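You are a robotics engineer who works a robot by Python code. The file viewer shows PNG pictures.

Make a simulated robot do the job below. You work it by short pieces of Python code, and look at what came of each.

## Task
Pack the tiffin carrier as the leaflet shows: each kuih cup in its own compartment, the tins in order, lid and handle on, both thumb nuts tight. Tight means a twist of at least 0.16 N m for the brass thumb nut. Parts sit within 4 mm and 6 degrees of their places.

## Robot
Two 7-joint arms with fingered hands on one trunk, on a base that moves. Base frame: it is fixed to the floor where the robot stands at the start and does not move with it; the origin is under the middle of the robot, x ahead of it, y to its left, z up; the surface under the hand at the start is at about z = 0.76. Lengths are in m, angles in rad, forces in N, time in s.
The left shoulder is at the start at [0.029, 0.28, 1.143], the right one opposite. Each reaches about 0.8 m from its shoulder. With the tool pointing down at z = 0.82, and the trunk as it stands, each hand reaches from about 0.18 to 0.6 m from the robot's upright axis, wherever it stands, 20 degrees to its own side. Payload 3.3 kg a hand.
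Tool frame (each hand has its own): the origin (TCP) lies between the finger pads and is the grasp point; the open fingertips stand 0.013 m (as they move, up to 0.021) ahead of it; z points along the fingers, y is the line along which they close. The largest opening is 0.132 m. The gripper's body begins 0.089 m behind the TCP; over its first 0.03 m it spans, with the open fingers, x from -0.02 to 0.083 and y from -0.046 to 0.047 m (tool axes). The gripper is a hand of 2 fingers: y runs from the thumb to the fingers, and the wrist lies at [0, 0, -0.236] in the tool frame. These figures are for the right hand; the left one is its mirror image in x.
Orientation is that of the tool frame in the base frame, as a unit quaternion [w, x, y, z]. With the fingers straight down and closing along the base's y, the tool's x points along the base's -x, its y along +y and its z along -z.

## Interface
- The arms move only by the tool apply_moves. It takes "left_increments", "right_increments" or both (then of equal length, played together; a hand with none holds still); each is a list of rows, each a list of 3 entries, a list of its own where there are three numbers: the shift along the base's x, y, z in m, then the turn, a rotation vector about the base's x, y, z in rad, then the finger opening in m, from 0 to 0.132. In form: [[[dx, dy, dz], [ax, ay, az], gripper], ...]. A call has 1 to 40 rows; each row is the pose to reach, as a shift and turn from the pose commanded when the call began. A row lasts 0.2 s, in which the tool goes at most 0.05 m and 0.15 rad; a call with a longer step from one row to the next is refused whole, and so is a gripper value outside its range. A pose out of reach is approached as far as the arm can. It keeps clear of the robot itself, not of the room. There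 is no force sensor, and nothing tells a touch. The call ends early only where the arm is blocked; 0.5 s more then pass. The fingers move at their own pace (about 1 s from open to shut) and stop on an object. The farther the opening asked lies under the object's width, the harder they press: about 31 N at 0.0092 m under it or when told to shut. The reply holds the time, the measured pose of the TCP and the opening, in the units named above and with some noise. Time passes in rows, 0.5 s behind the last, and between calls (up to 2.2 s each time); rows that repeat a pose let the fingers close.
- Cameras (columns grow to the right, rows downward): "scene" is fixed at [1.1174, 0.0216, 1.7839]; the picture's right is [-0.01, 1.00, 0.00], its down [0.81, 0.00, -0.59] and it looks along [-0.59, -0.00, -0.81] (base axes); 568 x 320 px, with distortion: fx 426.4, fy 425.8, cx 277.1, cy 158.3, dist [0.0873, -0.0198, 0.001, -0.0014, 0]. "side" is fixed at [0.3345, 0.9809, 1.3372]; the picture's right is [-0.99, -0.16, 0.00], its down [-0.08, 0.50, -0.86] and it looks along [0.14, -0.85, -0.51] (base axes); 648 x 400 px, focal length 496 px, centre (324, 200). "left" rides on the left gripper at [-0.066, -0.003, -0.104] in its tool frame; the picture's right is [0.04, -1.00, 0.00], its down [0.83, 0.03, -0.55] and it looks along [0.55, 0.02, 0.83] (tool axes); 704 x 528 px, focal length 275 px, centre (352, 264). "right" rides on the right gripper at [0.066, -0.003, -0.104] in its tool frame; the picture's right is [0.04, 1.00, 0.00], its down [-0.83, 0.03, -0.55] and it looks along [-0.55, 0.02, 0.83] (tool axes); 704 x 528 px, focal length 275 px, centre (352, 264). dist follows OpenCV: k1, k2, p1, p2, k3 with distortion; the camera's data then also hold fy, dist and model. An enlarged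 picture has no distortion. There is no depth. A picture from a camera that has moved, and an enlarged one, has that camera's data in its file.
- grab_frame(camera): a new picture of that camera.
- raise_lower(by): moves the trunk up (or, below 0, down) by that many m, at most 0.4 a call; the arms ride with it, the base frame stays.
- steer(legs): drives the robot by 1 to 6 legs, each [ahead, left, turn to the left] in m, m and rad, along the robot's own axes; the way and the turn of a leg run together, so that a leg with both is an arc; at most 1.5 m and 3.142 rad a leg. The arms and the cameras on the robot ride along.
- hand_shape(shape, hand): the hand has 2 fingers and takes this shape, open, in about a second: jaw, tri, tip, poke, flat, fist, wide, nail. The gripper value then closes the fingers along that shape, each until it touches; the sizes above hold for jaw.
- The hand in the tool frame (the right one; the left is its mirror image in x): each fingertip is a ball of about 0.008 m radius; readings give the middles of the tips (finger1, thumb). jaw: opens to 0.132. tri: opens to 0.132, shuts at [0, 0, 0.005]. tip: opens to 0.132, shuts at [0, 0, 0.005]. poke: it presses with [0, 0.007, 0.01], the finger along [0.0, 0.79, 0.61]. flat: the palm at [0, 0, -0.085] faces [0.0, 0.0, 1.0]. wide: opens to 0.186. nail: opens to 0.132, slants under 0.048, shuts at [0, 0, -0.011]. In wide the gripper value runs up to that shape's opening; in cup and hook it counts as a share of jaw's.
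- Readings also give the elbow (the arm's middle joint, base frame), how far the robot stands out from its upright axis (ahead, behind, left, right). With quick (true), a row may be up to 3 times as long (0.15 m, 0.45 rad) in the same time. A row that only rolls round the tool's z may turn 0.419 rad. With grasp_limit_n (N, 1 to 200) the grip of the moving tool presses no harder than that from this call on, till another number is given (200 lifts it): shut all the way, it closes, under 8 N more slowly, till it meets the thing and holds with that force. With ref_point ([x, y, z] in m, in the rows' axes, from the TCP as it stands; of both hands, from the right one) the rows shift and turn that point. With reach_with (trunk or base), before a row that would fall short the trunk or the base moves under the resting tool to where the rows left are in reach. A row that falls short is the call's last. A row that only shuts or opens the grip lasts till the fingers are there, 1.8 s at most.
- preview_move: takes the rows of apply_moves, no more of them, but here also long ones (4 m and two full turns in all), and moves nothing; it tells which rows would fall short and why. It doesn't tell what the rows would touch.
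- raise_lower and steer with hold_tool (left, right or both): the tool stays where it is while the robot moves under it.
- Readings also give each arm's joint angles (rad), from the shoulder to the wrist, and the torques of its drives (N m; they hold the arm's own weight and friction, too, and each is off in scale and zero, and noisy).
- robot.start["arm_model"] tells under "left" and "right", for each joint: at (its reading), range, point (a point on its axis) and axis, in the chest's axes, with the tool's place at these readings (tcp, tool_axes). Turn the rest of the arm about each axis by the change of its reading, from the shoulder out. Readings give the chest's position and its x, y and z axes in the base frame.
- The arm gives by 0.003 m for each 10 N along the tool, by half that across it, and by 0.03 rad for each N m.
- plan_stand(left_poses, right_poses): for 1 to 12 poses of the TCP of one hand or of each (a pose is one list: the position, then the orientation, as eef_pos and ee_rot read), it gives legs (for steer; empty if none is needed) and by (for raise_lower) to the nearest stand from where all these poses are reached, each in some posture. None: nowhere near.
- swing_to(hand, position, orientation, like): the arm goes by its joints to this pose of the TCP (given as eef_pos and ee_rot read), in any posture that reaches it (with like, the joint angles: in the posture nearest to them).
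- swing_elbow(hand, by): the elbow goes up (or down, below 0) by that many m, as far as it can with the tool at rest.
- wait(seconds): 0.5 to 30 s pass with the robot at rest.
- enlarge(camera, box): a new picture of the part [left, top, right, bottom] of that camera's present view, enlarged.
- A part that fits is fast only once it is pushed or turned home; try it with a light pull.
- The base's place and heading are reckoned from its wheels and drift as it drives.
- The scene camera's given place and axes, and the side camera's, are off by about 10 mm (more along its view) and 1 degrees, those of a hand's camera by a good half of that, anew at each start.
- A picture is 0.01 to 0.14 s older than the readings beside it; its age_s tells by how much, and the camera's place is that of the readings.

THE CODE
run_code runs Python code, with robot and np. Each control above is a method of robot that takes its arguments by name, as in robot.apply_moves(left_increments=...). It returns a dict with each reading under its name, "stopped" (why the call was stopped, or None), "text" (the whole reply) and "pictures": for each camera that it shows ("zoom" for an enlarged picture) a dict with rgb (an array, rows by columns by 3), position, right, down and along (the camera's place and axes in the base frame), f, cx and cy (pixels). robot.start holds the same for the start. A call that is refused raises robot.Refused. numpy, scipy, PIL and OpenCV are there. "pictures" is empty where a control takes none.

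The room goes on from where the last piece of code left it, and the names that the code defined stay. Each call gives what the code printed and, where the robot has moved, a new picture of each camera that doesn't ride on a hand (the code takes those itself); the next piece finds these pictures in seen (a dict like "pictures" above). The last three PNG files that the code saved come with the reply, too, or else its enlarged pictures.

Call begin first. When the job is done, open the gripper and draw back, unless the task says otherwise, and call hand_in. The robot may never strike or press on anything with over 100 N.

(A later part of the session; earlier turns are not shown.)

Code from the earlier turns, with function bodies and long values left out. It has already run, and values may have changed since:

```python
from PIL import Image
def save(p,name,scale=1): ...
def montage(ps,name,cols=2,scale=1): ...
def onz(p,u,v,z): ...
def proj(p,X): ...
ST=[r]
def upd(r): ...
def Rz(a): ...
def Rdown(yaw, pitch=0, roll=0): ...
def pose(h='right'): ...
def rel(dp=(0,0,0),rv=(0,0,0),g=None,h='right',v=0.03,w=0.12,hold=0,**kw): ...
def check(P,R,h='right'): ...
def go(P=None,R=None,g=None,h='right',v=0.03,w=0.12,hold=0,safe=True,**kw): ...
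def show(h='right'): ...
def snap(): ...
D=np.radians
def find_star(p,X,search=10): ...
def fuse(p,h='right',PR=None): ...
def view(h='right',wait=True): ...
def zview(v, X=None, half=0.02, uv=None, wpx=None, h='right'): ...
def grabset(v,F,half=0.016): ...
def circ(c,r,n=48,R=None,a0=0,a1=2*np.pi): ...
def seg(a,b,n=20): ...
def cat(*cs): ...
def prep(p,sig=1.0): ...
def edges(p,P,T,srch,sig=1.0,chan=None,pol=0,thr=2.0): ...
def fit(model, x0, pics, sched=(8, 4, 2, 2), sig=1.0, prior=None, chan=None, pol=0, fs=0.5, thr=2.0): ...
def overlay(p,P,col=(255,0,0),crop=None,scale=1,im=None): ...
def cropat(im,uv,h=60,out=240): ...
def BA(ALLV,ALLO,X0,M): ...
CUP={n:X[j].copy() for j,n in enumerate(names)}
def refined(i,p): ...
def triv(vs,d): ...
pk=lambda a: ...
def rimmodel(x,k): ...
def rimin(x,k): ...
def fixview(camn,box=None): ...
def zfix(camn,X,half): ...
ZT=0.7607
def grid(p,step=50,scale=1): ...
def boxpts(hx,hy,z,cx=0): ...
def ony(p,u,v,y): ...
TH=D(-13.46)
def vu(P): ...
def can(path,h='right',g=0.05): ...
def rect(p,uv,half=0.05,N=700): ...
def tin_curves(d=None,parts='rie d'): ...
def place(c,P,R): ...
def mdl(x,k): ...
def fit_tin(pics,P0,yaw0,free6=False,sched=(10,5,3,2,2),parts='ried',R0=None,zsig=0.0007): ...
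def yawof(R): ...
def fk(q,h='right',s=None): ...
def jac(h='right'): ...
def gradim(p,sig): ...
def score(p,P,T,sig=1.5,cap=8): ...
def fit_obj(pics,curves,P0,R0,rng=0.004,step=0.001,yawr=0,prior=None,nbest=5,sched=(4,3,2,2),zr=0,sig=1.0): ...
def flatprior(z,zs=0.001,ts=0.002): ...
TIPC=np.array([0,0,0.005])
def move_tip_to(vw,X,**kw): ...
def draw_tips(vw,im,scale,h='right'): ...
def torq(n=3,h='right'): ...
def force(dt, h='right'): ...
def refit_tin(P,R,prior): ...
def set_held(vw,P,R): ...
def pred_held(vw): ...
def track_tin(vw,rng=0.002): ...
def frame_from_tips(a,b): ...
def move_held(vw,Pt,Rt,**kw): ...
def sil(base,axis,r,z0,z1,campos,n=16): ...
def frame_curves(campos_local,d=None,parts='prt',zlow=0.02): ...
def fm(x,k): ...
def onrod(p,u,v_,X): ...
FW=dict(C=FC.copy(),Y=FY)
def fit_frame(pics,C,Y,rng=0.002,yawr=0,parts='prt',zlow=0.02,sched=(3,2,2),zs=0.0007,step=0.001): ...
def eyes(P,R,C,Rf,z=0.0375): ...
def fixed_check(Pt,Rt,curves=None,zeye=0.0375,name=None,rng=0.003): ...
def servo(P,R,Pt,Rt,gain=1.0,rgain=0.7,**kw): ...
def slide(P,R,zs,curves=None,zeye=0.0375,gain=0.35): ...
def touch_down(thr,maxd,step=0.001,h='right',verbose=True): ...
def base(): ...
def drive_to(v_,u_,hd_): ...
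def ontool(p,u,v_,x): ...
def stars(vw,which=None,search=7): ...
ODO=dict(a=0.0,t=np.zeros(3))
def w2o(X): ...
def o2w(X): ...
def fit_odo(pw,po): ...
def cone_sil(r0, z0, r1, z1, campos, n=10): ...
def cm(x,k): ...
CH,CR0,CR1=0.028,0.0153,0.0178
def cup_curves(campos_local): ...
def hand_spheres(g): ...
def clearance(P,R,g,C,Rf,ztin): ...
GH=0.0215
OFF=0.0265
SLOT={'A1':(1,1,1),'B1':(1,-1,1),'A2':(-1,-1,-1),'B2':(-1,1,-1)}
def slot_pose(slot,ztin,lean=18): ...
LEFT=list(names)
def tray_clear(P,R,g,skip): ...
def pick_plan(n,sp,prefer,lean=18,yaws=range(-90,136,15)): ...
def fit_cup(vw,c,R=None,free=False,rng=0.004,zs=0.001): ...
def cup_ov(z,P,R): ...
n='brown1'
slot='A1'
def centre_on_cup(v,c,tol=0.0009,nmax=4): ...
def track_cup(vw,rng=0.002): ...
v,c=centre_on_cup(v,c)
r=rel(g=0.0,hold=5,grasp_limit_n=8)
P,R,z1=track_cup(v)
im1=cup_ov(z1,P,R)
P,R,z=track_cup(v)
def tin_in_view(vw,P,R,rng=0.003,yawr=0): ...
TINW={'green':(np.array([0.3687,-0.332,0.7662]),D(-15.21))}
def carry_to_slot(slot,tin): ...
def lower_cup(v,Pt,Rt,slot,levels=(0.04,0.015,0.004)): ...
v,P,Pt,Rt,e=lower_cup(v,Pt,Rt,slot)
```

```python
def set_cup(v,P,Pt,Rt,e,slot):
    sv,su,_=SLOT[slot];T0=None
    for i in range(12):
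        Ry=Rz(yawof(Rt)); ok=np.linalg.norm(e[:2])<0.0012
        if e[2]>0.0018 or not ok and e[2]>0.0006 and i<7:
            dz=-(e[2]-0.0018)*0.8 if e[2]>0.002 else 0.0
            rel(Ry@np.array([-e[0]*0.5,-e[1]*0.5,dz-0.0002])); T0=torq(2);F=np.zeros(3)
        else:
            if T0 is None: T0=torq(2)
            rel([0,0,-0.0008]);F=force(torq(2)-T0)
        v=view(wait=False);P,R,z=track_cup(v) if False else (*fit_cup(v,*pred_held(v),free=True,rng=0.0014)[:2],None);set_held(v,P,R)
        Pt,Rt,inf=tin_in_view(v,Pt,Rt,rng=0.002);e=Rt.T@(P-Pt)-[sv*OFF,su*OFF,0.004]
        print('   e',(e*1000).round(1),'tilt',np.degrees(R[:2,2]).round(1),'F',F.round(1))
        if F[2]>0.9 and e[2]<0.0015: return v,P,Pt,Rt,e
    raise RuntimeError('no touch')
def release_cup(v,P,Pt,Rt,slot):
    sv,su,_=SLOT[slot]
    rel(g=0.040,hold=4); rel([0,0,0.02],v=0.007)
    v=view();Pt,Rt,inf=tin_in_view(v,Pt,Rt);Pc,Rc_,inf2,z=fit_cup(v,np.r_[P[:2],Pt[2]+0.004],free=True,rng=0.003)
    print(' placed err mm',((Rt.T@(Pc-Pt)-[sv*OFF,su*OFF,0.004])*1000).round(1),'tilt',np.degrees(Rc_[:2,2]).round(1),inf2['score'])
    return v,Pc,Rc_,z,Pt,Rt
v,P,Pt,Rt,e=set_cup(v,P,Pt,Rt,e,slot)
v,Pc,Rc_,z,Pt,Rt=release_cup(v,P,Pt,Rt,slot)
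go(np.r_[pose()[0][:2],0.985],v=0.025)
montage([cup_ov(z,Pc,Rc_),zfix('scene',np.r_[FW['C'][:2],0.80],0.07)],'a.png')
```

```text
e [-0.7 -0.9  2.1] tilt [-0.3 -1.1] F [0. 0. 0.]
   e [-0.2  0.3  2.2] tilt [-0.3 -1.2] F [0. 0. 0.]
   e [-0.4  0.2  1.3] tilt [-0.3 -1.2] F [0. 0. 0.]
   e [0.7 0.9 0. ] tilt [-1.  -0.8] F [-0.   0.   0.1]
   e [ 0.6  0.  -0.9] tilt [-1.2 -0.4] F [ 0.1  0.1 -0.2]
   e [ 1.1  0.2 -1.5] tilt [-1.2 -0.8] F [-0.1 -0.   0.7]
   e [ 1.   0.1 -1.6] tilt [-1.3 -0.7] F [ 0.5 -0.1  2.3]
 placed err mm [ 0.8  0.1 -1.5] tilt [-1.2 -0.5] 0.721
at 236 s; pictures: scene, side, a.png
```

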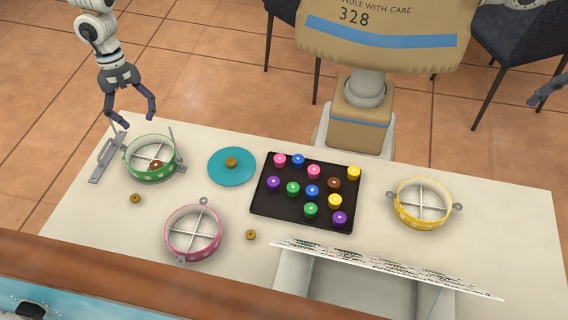

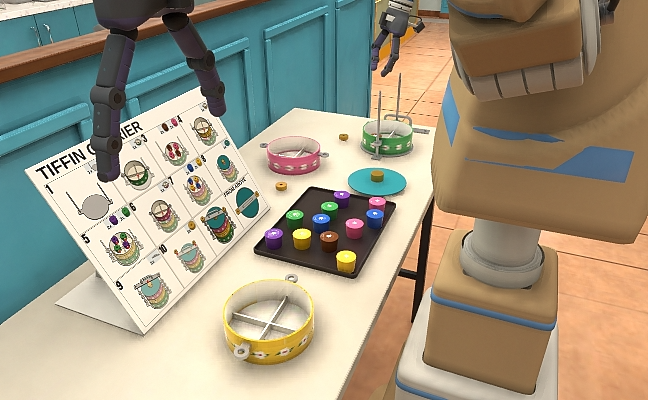

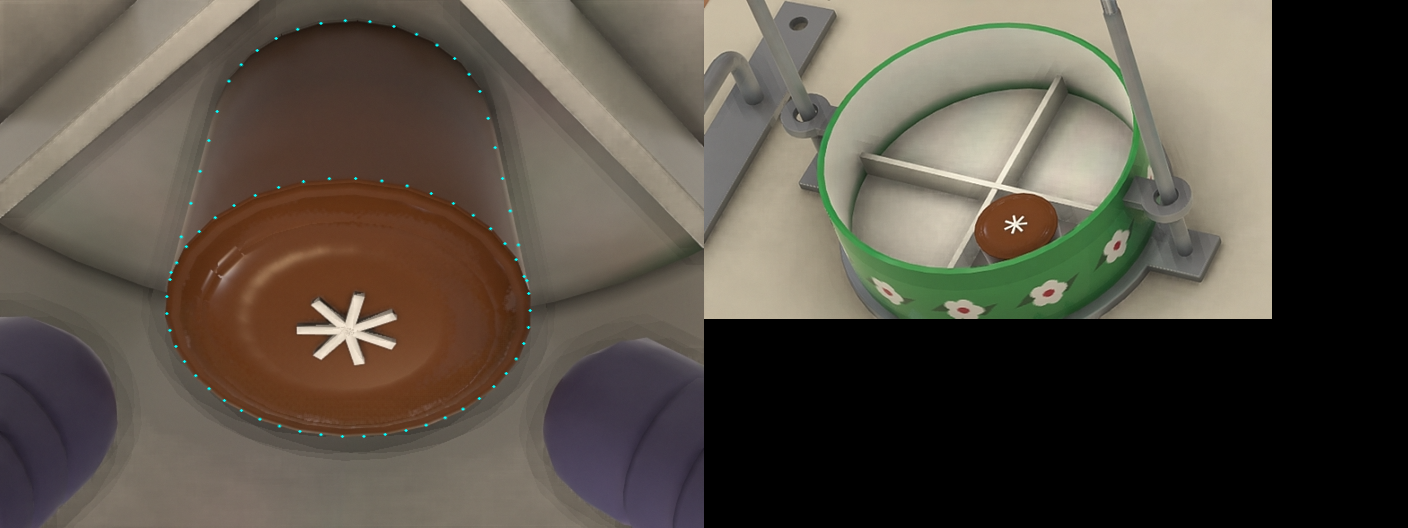

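```python
def pick_cup(n,slot):
    sp=SLOT[slot][2]; pref=30 if slot[0]=='A' else -60
    p0,R0_=pose()
    if p0[2]>0.97 and p0[1]<-0.15: go([0.45,-0.08,0.99],None,v=0.03)
    c,Pp,Rp=pick_plan(n,sp,pref)
    go(np.r_[Pp[:2],0.93],Rp,g=0.05,w=0.14); go(Pp+[0,0,0.045],Rp)
    v=view();c2,Rc_,inf,z=fit_cup(v,c); print(' cup seen',((c2-c)*1000).round(1),inf['score']); c=c2
    if inf['score']<0.45: save(z,'a.png');raise RuntimeError('cup fit')
    move_tip_to(v,c+[0,0,GH],v=0.012)
    v=view();c,Rc_,inf,z=fit_cup(v,c,rng=0.003)
    v,c=centre_on_cup(v,c); set_held(v,c,np.eye(3))
    r=rel(g=0.0,hold=5,grasp_limit_n=8);print(' width',r['right_gripper_width'])
    if not 0.028<r['right_gripper_width']<0.036: raise RuntimeError('grip')
    rel([0,0,0.04],v=0.008)
    v=view();P,R,z=track_cup(v,rng=0.003)
    if P[2]<0.795 or np.degrees(np.linalg.norm(R[:2,2]))>6: save(z,'a.png');raise RuntimeError('hang')
    LEFT.remove(n)
def set_cup(v,P,Pt,Rt,e,slot):
    sv,su,sp=SLOT[slot];T0=None; z0=-0.0012
    for i in range(14):
        Ry=Rz(yawof(Rt)); ok=np.linalg.norm(e[:2])<0.0012; h_=e[2]-z0
        if h_>0.0022 or not ok and h_>0.0008 and i<7:
            dz=-(h_-0.0018)*0.8 if h_>0.002 else 0.0
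            rel(Ry@np.array([-e[0]*0.5,-e[1]*0.5,dz-0.0002])); T0=torq(2);F=np.zeros(3)
        else:
            if T0 is None: T0=torq(2)
            rel([0,0,-0.0008]);F=force(torq(2)-T0)
        v=view(wait=False);P,R=fit_cup(v,*pred_held(v),free=True,rng=0.0014)[:2];set_held(v,P,R)
        Pt,Rt,inf=tin_in_view(v,Pt,Rt,rng=0.002);e=Rt.T@(P-Pt)-[sv*OFF,su*OFF,0.004]
        if F[2]>0.9 and e[2]<0.001:
            print('   touch',i,(e*1000).round(1),'tilt',np.degrees(R[:2,2]).round(1),'F',F.round(1)); return v,P,Pt,Rt,e
        if F[2]>4: break
    raise RuntimeError('no touch %s %s'%(e,F))
def place_cup(slot,tin):
    v,Pt,Rt,inf=carry_to_slot(slot,tin)
    if inf['score']<0.4: raise RuntimeError('tin fit')
    v,P,Pt,Rt,e=lower_cup(v,Pt,Rt,slot)
    v,P,Pt,Rt,e=set_cup(v,P,Pt,Rt,e,slot)
    v,Pc,Rc_,z,Pt,Rt=release_cup(v,P,Pt,Rt,slot)
    montage([cup_ov(z,Pc,Rc_),overlay(v,place(tin_curves(),Pt,Rt)[0],(0,0,255))],'a.png',scale=0.8)
    go(np.r_[pose()[0][:2],0.985],v=0.025)
    save(zfix('scene',np.r_[FW['C'][:2],Pt[2]+0.035],0.07),'b.png')
pick_cup('pink1','B1'); place_cup('B1','green')
```

```text
pink1 yaw 45 clear 0.0117
 cup seen [-0.9 -0.6  0. ] 0.97
 tips rel cup [-0.4  0.6 22.3] 3
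 width 0.0309
 cup [0.3741 0.0384 0.8035] tilt [ 0.2 -1.3] moved in hand mm [ 0.1  0.3 -0.5] 0.921 0.86
 cup [ 0.3967 -0.3602  0.9653] tilt [-0.2  1.6] moved in hand mm [-0.5  0.1  0.3] 0.926 0.87
 tin [ 0.3746 -0.3296  0.7662] -14.79 {'n': 190, 'med': 0.17172267816921266, 'inl': 0.9526315789473684, 'tot': 312, 'score': 0.549} vs expected [-0.3 -1.9 -0. ]
 cup [ 0.3938 -0.3615  0.8102] tilt [-0.2  1.4] moved in hand mm [ 0.3 -0.1 -0.2] 0.878 0.88
  level 0.04 err mm [-0.6  0.2 40.5] tin score 0.573 clear [0.0221 0.0186]
 cup [ 0.3927 -0.3603  0.785 ] tilt [-0.4  1.2] moved in hand mm [ 0.   0.1 -0.1] 0.887 0.84
  level 0.015 err mm [-1.5  1.9 15. ] tin score 0.572 clear [0.0237 0.0107]
 cup [ 0.3943 -0.3622  0.773 ] tilt [-0.3  1.3] moved in hand mm [ 0. -0. -0.] 0.846 0.84
  level 0.004 err mm [ 1.  -0.1  3.5] tin score 0.555 clear [0.0208 0.0041]
   touch 3 [-0.1 -1.3 -1.5] tilt [-0.8  0.9] F [-0.1  0.4  1.8]
 placed err mm [-0.8 -0.9 -0.8] tilt [-0.4  0.7] 0.835
at 279 s; pictures: scene, side, a.png, b.png
```

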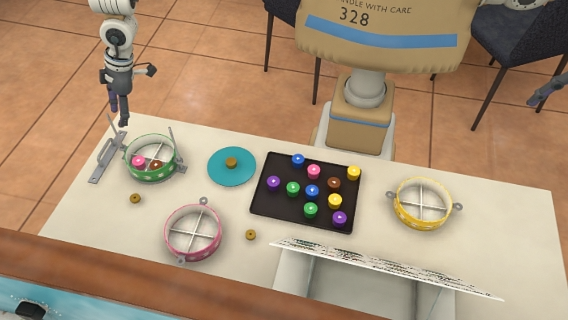

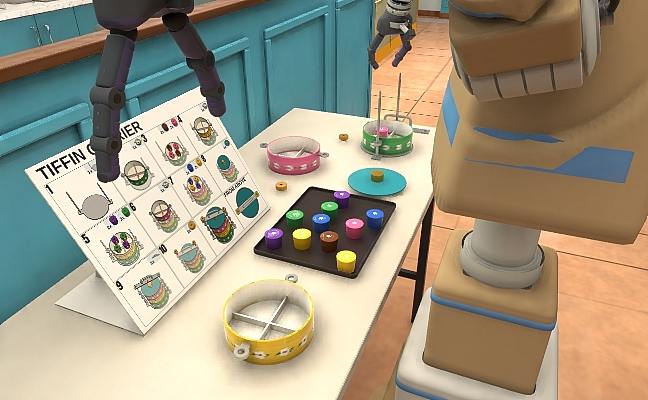

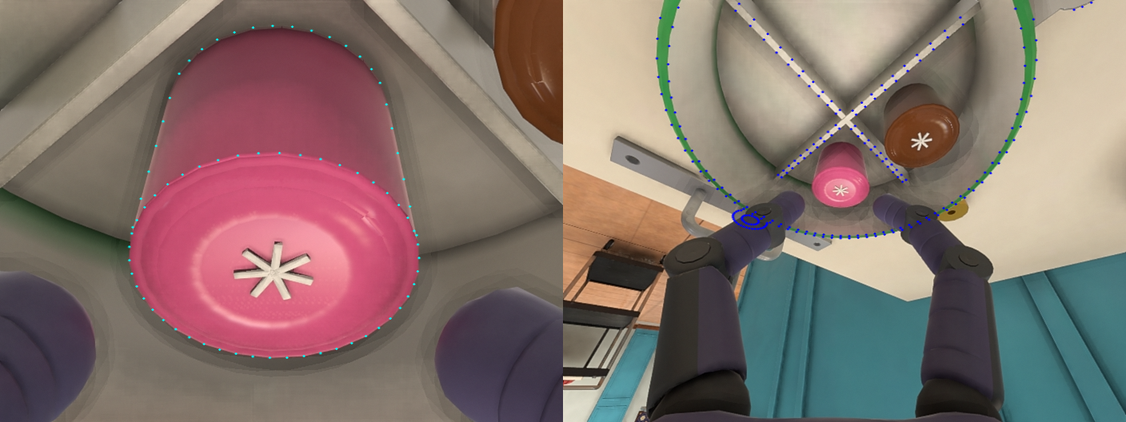

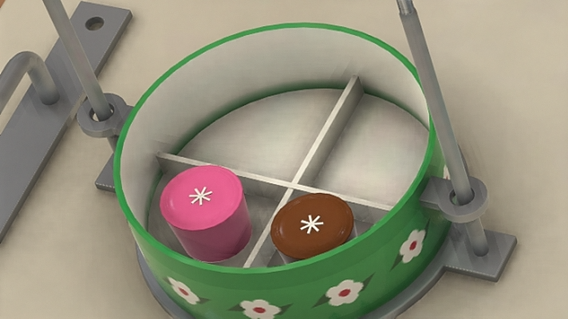

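```python
pick_cup('pink2','B2'); show(); place_cup('B2','green')
```

```text
pink2 yaw 0 clear 0.0113
 cup seen [0.  0.7 0. ] 1.0
 tips rel cup [-0.3  0.4 21.7] 1
 width 0.0311
 cup [0.4154 0.1364 0.8022] tilt [ 0.2 -0.4] moved in hand mm [ 0.1 -0.2 -0.6] 0.965 0.96
right t 293.4 p [0.4154 0.1376 0.828 ] yaw -0.00 z [-0.3062  0.     -0.952 ] g 0.0311 q [1.557, -0.054, -2.166, 1.457, -1.063, 0.335, 1.288]
 cup [ 0.3552 -0.2939  0.966 ] tilt [ 0.  -0.3] moved in hand mm [-0.2 -0.   0. ] 0.903 0.9
 tin [ 0.373  -0.329   0.7663] -14.96 {'n': 237, 'med': 0.30637942062711326, 'inl': 0.8607594936708861, 'tot': 312, 'score': 0.569} vs expected [-1.9 -1.3  0.1]
 cup [ 0.3568 -0.2988  0.8107] tilt [-0.8  1.7] moved in hand mm [-1.5 -0.1  0.3] 0.883 0.74
  level 0.04 err mm [ 1.5 -1.9 41.1] tin score 0.674 clear [0.022 0.019]
 cup [ 0.3564 -0.2955  0.7848] tilt [-0.  -0.3] moved in hand mm [ 1.4  0.2 -0.3] 0.916 1.0
  level 0.015 err mm [ 0.3  1.6 15.5] tin score 0.666 clear [0.0194 0.0075]
 cup [ 0.3548 -0.296   0.7733] tilt [ 0.2 -0.4] moved in hand mm [ 0.1 -0.1 -0.1] 0.925 1.0
  level 0.004 err mm [-1.   0.4  4.4] tin score 0.632 clear [0.0203 0.004 ]
   touch 4 [ 0.1  0.7 -1.1] tilt [0.  0.2] F [0.4 0.1 1.9]
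 placed err mm [-0.1  0.9 -1. ] tilt [0.  0.1] 0.962
at 320 s; pictures: scene, side, a.png, b.png
```

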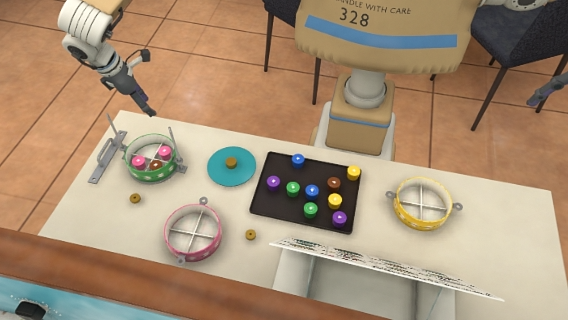

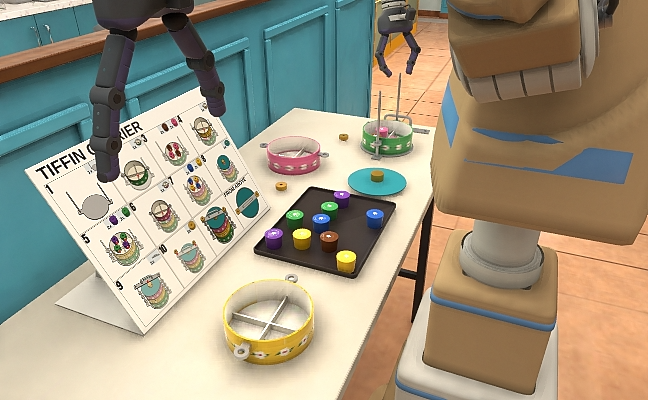

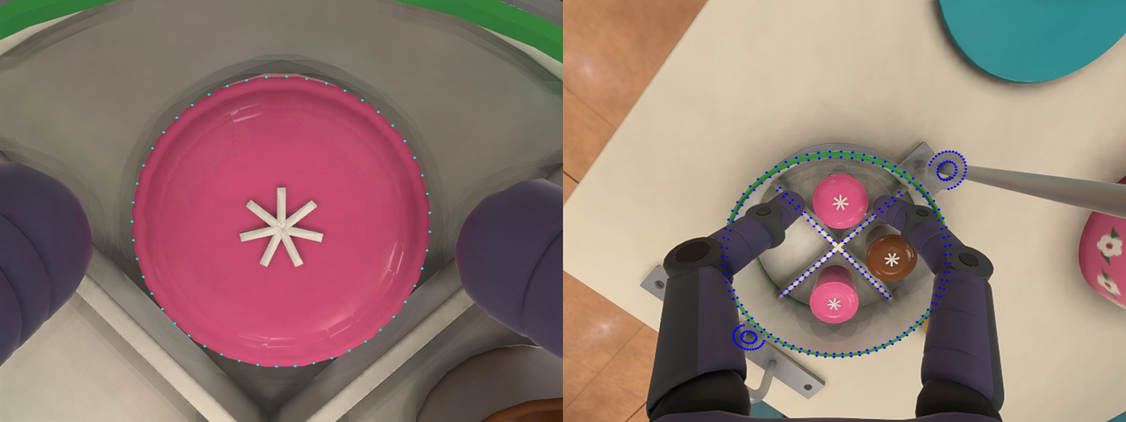

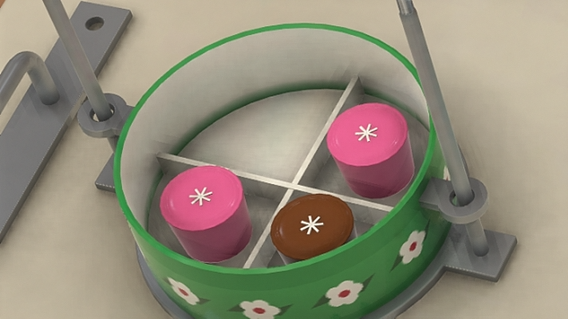

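```python
def audit(tin):
    go(np.r_[w2o(FW['C'])[:2]+[0.01,0.0],0.99],Rdown(D(-15),D(-8)),g=0.1)
    v=view();Pt,Rt,inf=tin_in_view(v,w2o(TINW[tin][0]),Rz(TINW[tin][1]+ODO['a']),rng=0.005)
    z=zview(v,Pt+[0,0,0.03],0.085);Pt,Rt,inf=fit_obj([z],tin_curves(),Pt,Rt,rng=0.001,prior=flatprior(Pt[2],0.0015,0.003))
    im=overlay(z,place(tin_curves(),Pt,Rt)[0],(0,0,255),scale=1.4)
    for s,(sv,su,_) in SLOT.items():
        X=Pt+Rt@[sv*OFF,su*OFF,0.003+0.029];o=find_star(z,X,14)
        Y=onz(z,*(o[0]+0.5),X[2]);print(s,'err mm',(Rt.T@(Y-X)*1000).round(1)[:2],'rgb',np.median([z['rgb'][int(b),int(a)] for a,b in proj(z,circ(Y,0.011,16)[0])],0))
        im=overlay(z,circ(Y-[0,0,0.001],CR1,24)[0],(0,255,255),scale=1.4,im=im)
    Image.fromarray(im).save('c.png')
    return fixed_check(TINW[tin][0],Rz(TINW[tin][1]))
pick_cup('brown2','A2'); show(); place_cup('A2','green'); audit('green')
```

```text
brown2 yaw -30 clear 0.0157
 cup seen [ 0.3 -0.8 -1.2] 0.994
 tips rel cup [ 0.2 -0.5 21.7] 1
 width 0.0302
 cup [0.4572 0.1914 0.8057] tilt [-0.2 -0.6] moved in hand mm [ 0.8  0.2 -0.6] 0.826 0.95
right t 335.1 p [0.4589 0.1897 0.8313] yaw -29.89 z [-0.2738  0.1529 -0.9495] g 0.0302 q [1.494, -0.117, -2.1, 1.208, -1.023, 0.407, 1.676]
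 cup [ 0.3443 -0.345   0.9666] tilt [-0.3  0.1] moved in hand mm [-0.3  0.1  0.2] 0.95 0.92
 tin [ 0.3738 -0.3285  0.7663] -14.94 {'n': 253, 'med': 0.3205325871402791, 'inl': 0.8616600790513834, 'tot': 312, 'score': 0.621} vs expected [-1.2 -0.9  0.1]
 cup [ 0.3398 -0.347   0.8076] tilt [-1.5 -0.7] moved in hand mm [-0.7  0.1  0.1] 0.922 0.86
  level 0.04 err mm [-2.5  0.5 38.7] tin score 0.752 clear [0.0211 0.0153]
 cup [ 0.3441 -0.3469  0.7849] tilt [-0.5 -0. ] moved in hand mm [ 0.8 -0.1 -0.2] 0.931 1.0
  level 0.015 err mm [ 0.8  1.  15.9] tin score 0.677 clear [0.0233 0.0107]
 cup [ 0.3414 -0.3469  0.7727] tilt [-0.8 -0.1] moved in hand mm [-0.2  0.   0.1] 0.88 0.89
  level 0.004 err mm [-0.7  0.   3.4] tin score 0.637 clear [0.022  0.0048]
   touch 5 [ 0.6 -1.4 -1.2] tilt [-0.1  0.1] F [-0.5 -0.1  1.9]
 placed err mm [-0.5 -0.7 -0.8] tilt [ 0.3 -0.1] 0.96
A1 err mm [ 0.2 -0.5] rgb [116.5  66.5  39. ]
B1 err mm [-0.7 -1. ] rgb [232.5  97.  137.5]
A2 err mm [-0.2 -0.7] rgb [115.   66.   39.5]
B2 err mm [-0.  1.] rgb [236.   97.  139.5]
 fixed: frame [ 0.3688 -0.3312  0.7605] -15.09 0.532 | obj [ 0.3695 -0.3321  0.7662] -15.12 [0.0184 0.0029] 0.752 eyes mm [ 0.9 -0.7 43.2  0.9 -0.7 43.2]
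at 366 s; pictures: scene, side, a.png, b.png, c.png
```

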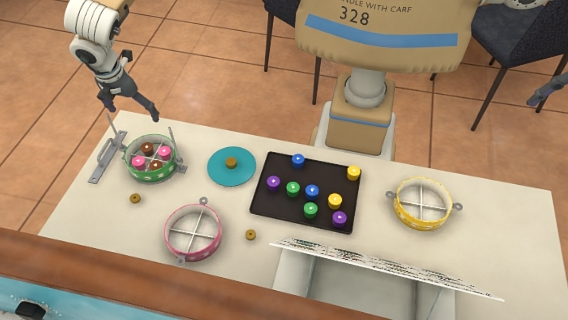

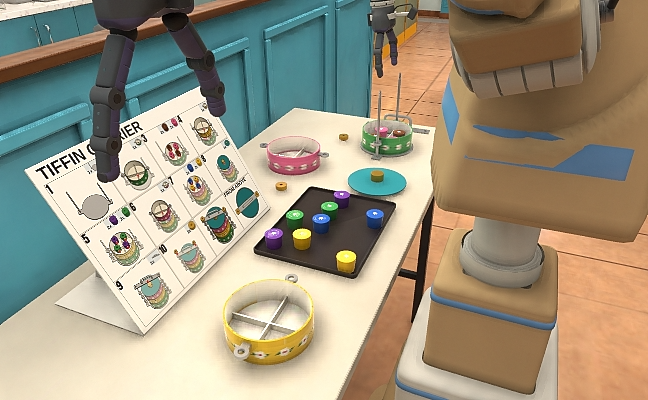

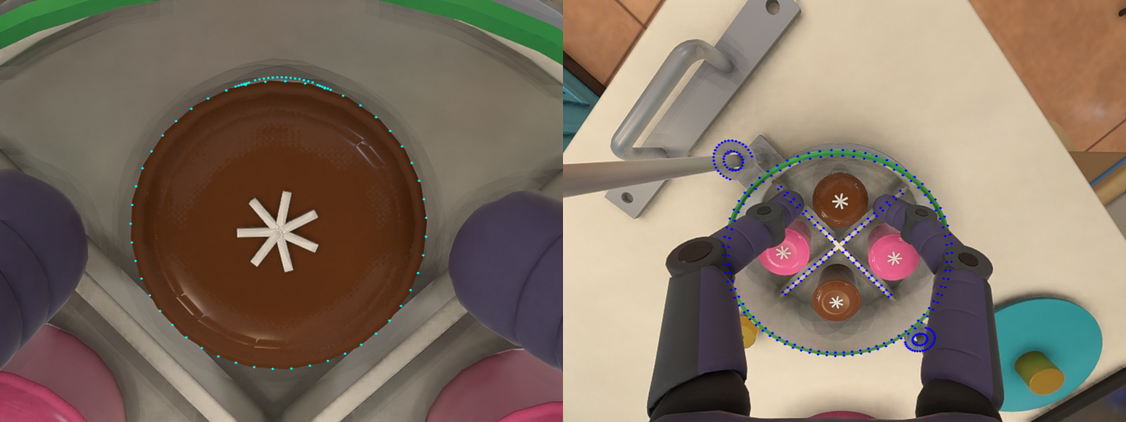

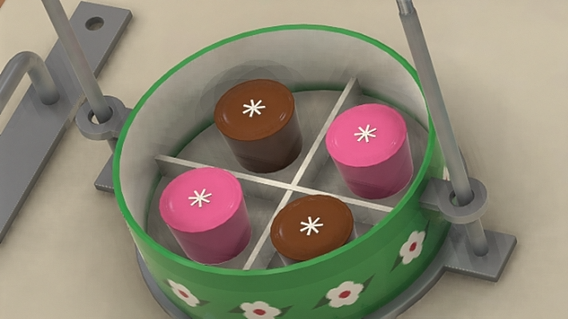

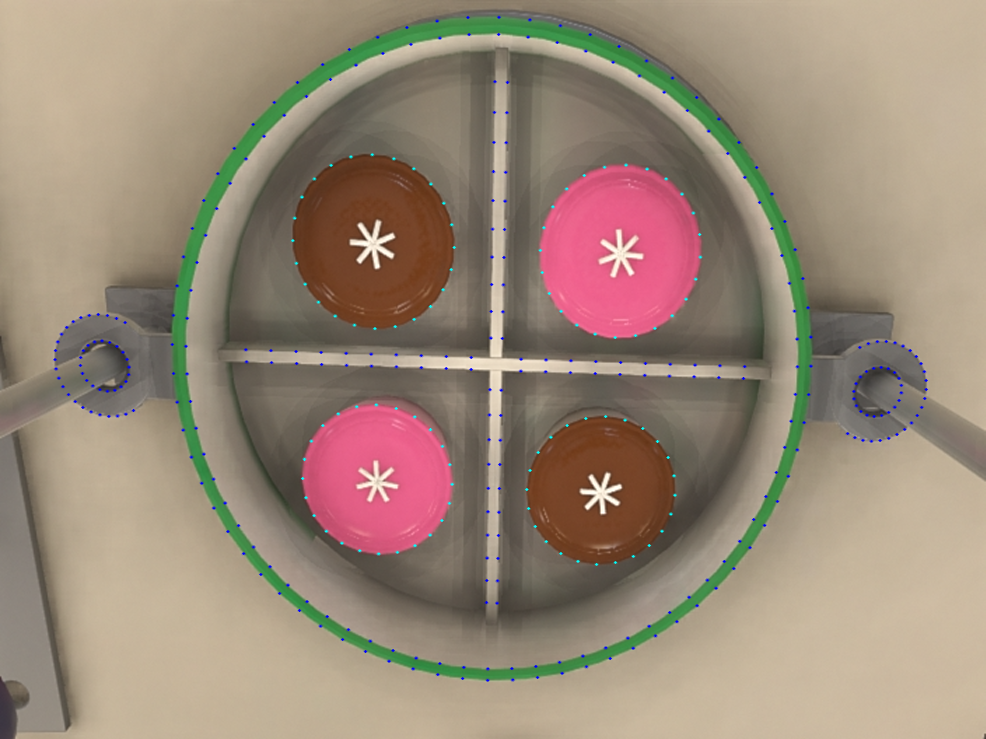

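```python
FW.update(C=np.array([0.3688,-0.3312,ZT]),Y=D(-15.12)); Fc=Rz(FW['Y']); TINW['green']=(np.array([0.3695,-0.3321,0.7662]),D(-15.12))
def rob(x,y,z):
    b,hd=base();return b+Rz(hd)@np.array([x,y,z])
go(rob(0.38,-0.25,1.04),Rdown(TH),g=0.028)
drive_to(-0.03,0.33,base()[1]); drive_to(-0.03,0.69,base()[1])
y1=np.array([0.4972,0.3305,0.8]);y2=np.array([0.5324,0.5041,0.8])
ys=zfix('scene',(y1+y2)/2,0.08)
Pw,Rw,inf=fit_obj([ys,zfix('side',(y1+y2)/2,0.07)],tin_curves(),np.r_[(y1+y2)[:2]/2,ZT],Rz(np.arctan2(*(y2-y1)[1::-1])-np.pi/2),rng=0.005,yawr=D(2),prior=flatprior(ZT));print(Pw,np.degrees(yawof(Rw)),inf)
Py=w2o(Pw);yy=yawof(Rw)+ODO['a']
go(np.r_[Py[:2],0.92],Rdown(yy+D(45)))
v=view();Py,Ry,inf=tin_in_view(v,Py,Rz(yy),rng=0.012,yawr=D(2));print(Py,np.degrees(yawof(Ry)),inf,(Py-w2o(Pw))*1000)
Image.fromarray(overlay(v,place(tin_curves(),Py,Ry)[0],(0,0,255),scale=1.4)).save('a.png');show()
```

```text
base v,u [-0.0288  0.33  ] hd -12.83
base v,u [-0.0283  0.699 ] hd -12.78
[0.517  0.4153 0.7615] -11.647521352007013 {'n': 604, 'med': 0.35553226042789926, 'inl': 0.9354304635761589, 'tot': 624, 'score': 0.908}
[0.5195 0.4266 0.7608] -10.83974164528435 {'n': 282, 'med': 0.2571896908750627, 'inl': 0.8829787234042553, 'tot': 312, 'score': 0.788} [ 3.5446  5.5756 -0.6803]
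right t 376.9 p [0.5151 0.4203 0.9185] yaw 33.83 z [ 0.  0. -1.] g 0.0265 q [1.854, 0.201, -2.21, 1.515, -1.0, 0.291, 0.503]
at 377 s; pictures: scene, side, a.png
```

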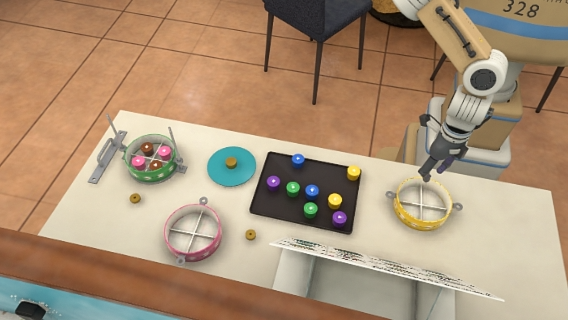

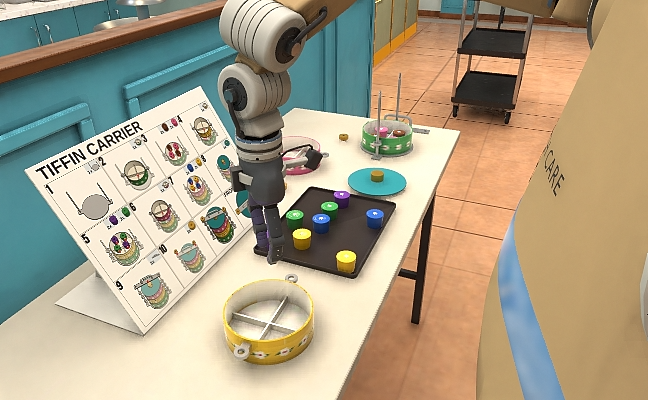

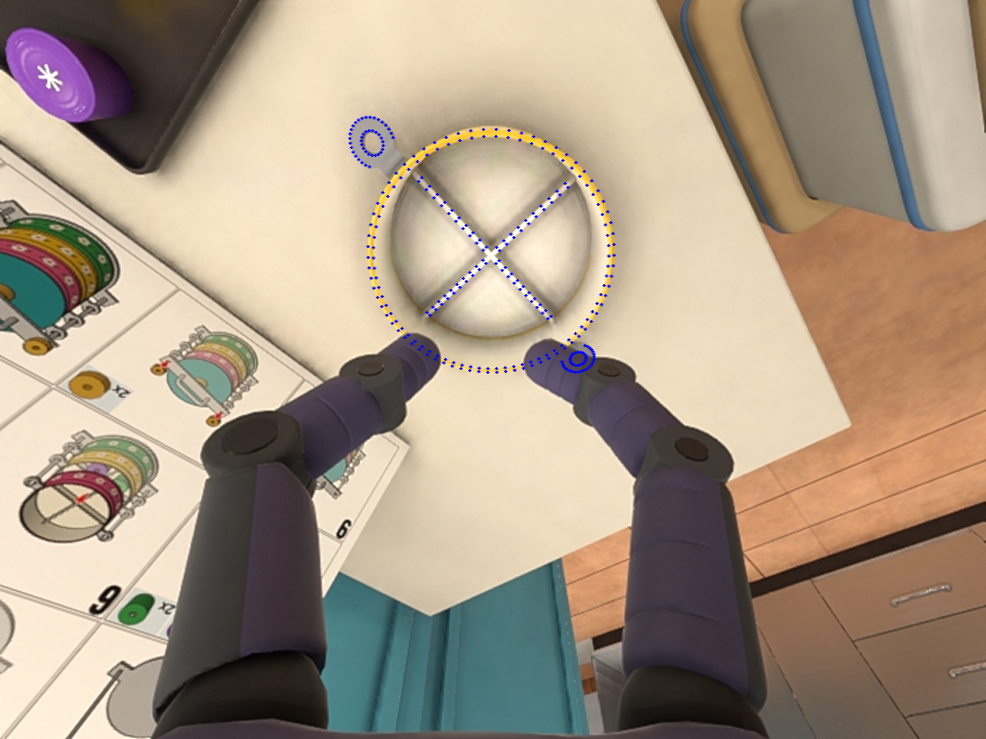

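```python
def grasp_tin(v,P,R):
    move_tip_to(v,P+[0,0,0.04],v=0.02)
    for hgt,gain in [(0.022,0.8),(0.017,0.6),(0.0155,0.5),(0.0155,0.5),(0.0155,0.5)]:
        v=view();P,R,inf=tin_in_view(v,P,R);e=P+[0,0,hgt]-(v['P']+v['R']@TIPC)
        dy=(yawof(R)+D(45)-yawof(v['R'])+np.pi/4)%(np.pi/2)-np.pi/4
        print(' e',(e*1000).round(1),'yaw err %.2f'%np.degrees(dy),inf['score'])
        if inf['score']<0.45: raise RuntimeError('tin fit')
        if hgt<0.016 and np.linalg.norm(e[:2])<0.0008 and abs(e[2])<0.0015: break
        rel(e*[gain,gain,1.0 if hgt>0.016 else 0.7],[0,0,dy*gain],v=0.008)
    T0=torq(2)
    if not touch_down(1.5,0.006,0.0007,verbose=False): raise RuntimeError('no floor')
    v=view();P,R,inf=tin_in_view(v,P,R);print(' touch',R.T@(v['P']+v['R']@TIPC-P),force(torq(2)-T0))
    rel([0,0,0.0003])
    r=rel(g=0.0,hold=4,grasp_limit_n=20); print(' width',r['right_gripper_width'],r['right_fingertips'])
    v,P,R,inf=refit_tin(P,R,None); set_held(v,P,R); print(R.T@(v['P']+v['R']@TIPC-P),force(torq(2)-T0))
    rel([0,0,0.009],v=0.004); v=view(); P,R=track_tin(v)
    upd(robot.wait(seconds=3)); v=view(); P,R=track_tin(v); print(R.T@(v['P']+v['R']@TIPC-P),force(torq(2)-T0),ST[0]['right_gripper_width'])
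    Image.fromarray(overlay(v,place(tin_curves(),P,R)[0],(0,0,255),scale=1.3)).save('a.png')
    return v,P,R
v,P,R=grasp_tin(v,Py,Ry)
```

```text
e [  0.6  -0.1 -19.2] yaw err 0.41 0.814
 e [-0.  -0.5 -5.9] yaw err -0.04 0.786
 e [-0.7  0.3 -1.1] yaw err -0.05 0.771
 touch [0.0006 0.0011 0.0133] [ 0.1325 -0.3373  2.815 ]
 width 0.0068 [[0.0, 0.0107, 0.0047], [0.0003, -0.0093, 0.0046]]
[ 0.0003 -0.0006  0.013 ] [-0.1339 -0.3201 -0.3446]
 tin [0.5205 0.4278 0.7698] yaw -10.58 tilt [-0.3092  0.3578] slip mm [-0.0167  0.0507 -0.4603] deg [-0.3134 -0.2557  0.0312] 0.724
 tin [0.521  0.4273 0.7699] yaw -10.60 tilt [-0.3542  0.3951] slip mm [-0.0099 -0.0398  0.0177] deg [-0.0274 -0.0509 -0.0212] 0.723
[ 0.0003 -0.0007  0.0126] [ 0.0328 -0.1008 -2.3891] 0.0074
at 404 s; pictures: scene, side, a.png
```

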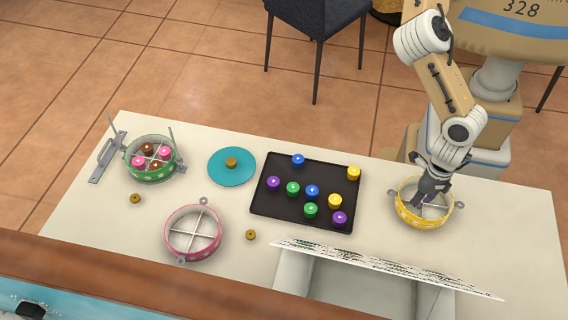

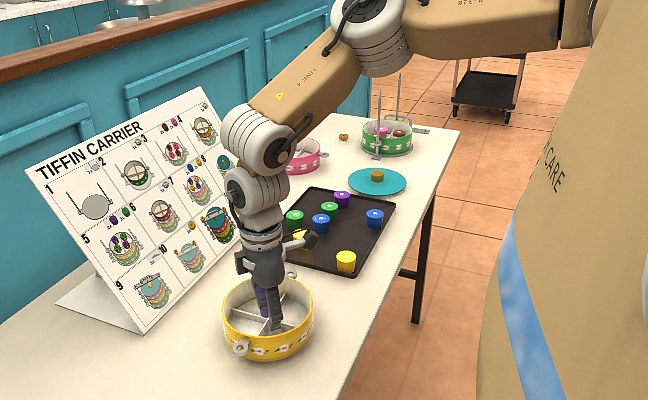

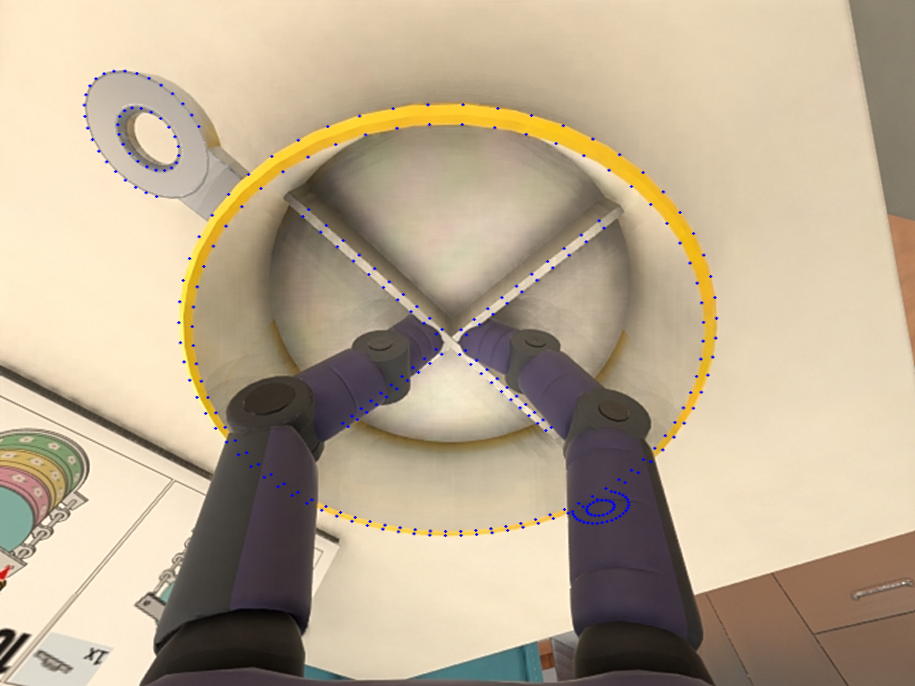

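```python
go(np.r_[pose()[0][:2],0.85],v=0.012); go(rob(0.41,-0.20,0.995),v=0.02)
v=view();P,R=track_tin(v)
drive_to(-0.03,0.30,base()[1]); drive_to(0.04,0.12,base()[1])
v=view();P,R=track_tin(v)
sn=stars(v,LEFT,10);print({k:((x-w2o(CUP[k]))*1000).round(1) for k,x in sn.items()})
ps=[zfix('scene',o2w(P),0.09),zfix('side',o2w(P),0.09)]
Pw,Rw,inf=fit_obj(ps,tin_curves(),o2w(P),Rz(-ODO['a'])@R,rng=0.012,step=0.0012,yawr=D(1),sched=(3,2,2));print(Pw,np.degrees(yawof(Rw)),inf)
montage([overlay(p,place(tin_curves(),Pw,Rw)[0],(0,0,255)) for p in ps]+[v],'a.png')
```

```text
tin [0.4909 0.4032 0.9766] yaw -10.60 tilt [-0.4827  0.5117] slip mm [-0.0411 -0.0388 -0.0243] deg [-0.0631 -0.1109 -0.0287] 0.706
base v,u [-0.0318  0.2916] hd -12.89
base v,u [0.0407 0.1194] hd -12.95
 tin [ 0.4219 -0.1758  0.9767] yaw -10.74 tilt [ 0.2395 -0.3901] slip mm [ 0.0114  0.0097 -0.0814] deg [0.7388 0.7932 0.0801] 0.725
{'yellow2': array([-2.7, 13.6,  0. ]), 'yellow1': array([1.3, 0.9, 0. ])}
[ 0.4125 -0.1834  0.9772] -11.788336899649265 {'n': 463, 'med': 0.3985231715659956, 'inl': 0.8747300215982722, 'tot': 624, 'score': 0.643}
at 413 s; pictures: scene, side, a.png
```

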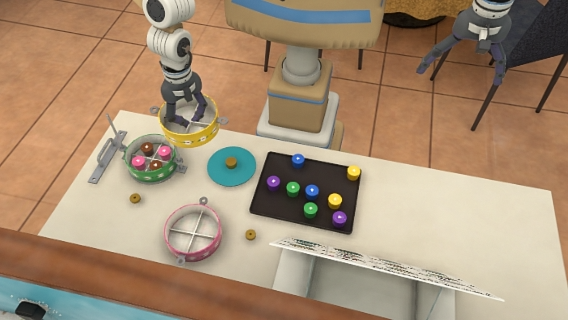

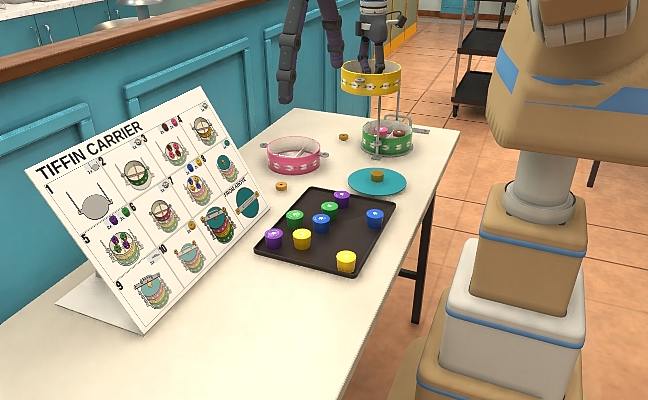

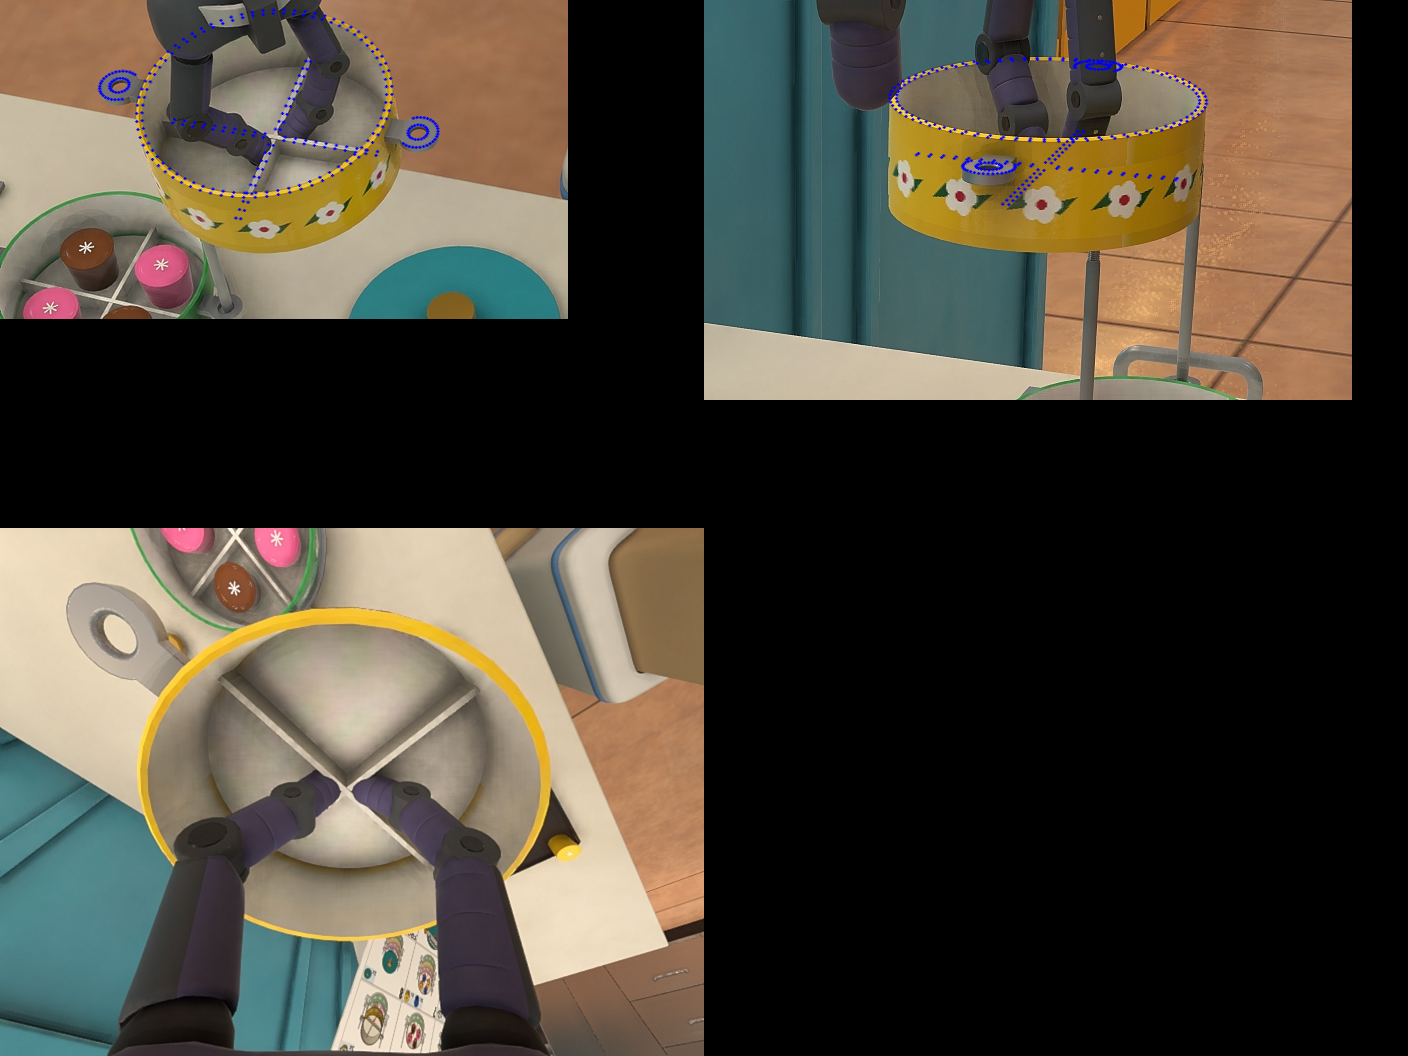

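```python
def odo_from(Pw,Rw,Po,Ro):
    a=yawof(Ro)-yawof(Rw);t=Po-Rz(a)@Pw;t[2]=0;ODO.update(a=a,t=t);print('odo %.2f'%np.degrees(a),t)
odo_from(Pw,Rw,P,R)
Ro=Rz(FW['Y']+ODO['a'])
print(can([(w2o(FW['C'])+[0,0,0.225],pose()[1]),(w2o(FW['C'])+[0,0,0.06],pose()[1])]))
move_held(v,w2o(np.r_[FW['C'][:2],0.967]),Ro,v=0.02)
v=view();track_tin(v)
move_held(v,w2o(np.r_[FW['C'][:2],0.922]),Ro,v=0.012)
v=view();Po,Ro_=track_tin(v)
P,R,C,Rf=fixed_check(o2w(Po),Rz(-ODO['a'])@Ro_,name='a.png')
def thread(P,R,zs,curves=None,zeye=0.0375,tol=2.0):
    T0=torq()
    for k,zt in enumerate(zs):
        servo(P,R,np.r_[FW['C'][:2],zt],Fc,gain=0.7 if k==0 else 0.4,rgain=0.7 if k==0 else 0.35,v=0.003)
        T=torq(2); F=force(T-T0); print(zt,'F',F.round(2),end='')
        P,R,C,Rf=fixed_check(np.r_[FW['C'][:2],zt],Fc,curves,zeye,name='a.png')
        if np.linalg.norm(eyes(P,R,C,Rf,zeye)[:,:2],axis=1).max()>tol or F[2]>2.0 or abs(P[2]-zt)>0.002: print('halt');return P,R,False
    return P,R,True
P,R,ok=thread(P,R,[0.918,0.915])
```

```text
odo 1.05 [0.0061 0.     0.    ]
every row is in reach
 tin [ 0.3821 -0.325   0.9682] yaw -13.76 tilt [-0.1086 -0.3918] slip mm [-0.1102 -0.0366  0.0046] deg [0.3862 0.0205 0.0364] 0.728
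 tin [ 0.3796 -0.3265  0.9214] yaw -14.13 tilt [ 0.3484 -0.0749] slip mm [0.0308 0.054  0.0074] deg [0.1333 0.2068 0.1079] 0.725
 fixed: frame [ 0.3688 -0.331   0.7606] -15.14 0.275 | obj [ 0.3679 -0.3313  0.9221] -15.23 [0.3528 0.1074] 0.636 eyes mm [ -0.8  -0.1 199.3  -0.5  -0.1 198.5]
0.918 F [-0.08  0.   -0.04] fixed: frame [ 0.3687 -0.3312  0.7598] -15.13 0.259 | obj [ 0.3692 -0.3315  0.9175] -15.23 [-0.2102  0.2263] 0.634 eyes mm [  0.2  -0.1 195.4   0.5  -0.1 194.9]
0.915 F [-0.15  0.03  0.19] fixed: frame [ 0.3687 -0.331   0.76  ] -15.21 0.244 | obj [ 0.3683 -0.3308  0.9145] -15.21 [-0.1865  0.2281] 0.635 eyes mm [ -0.6   0.2 192.3  -0.6   0.2 191.8]
at 423 s; pictures: scene, side, a.png
```

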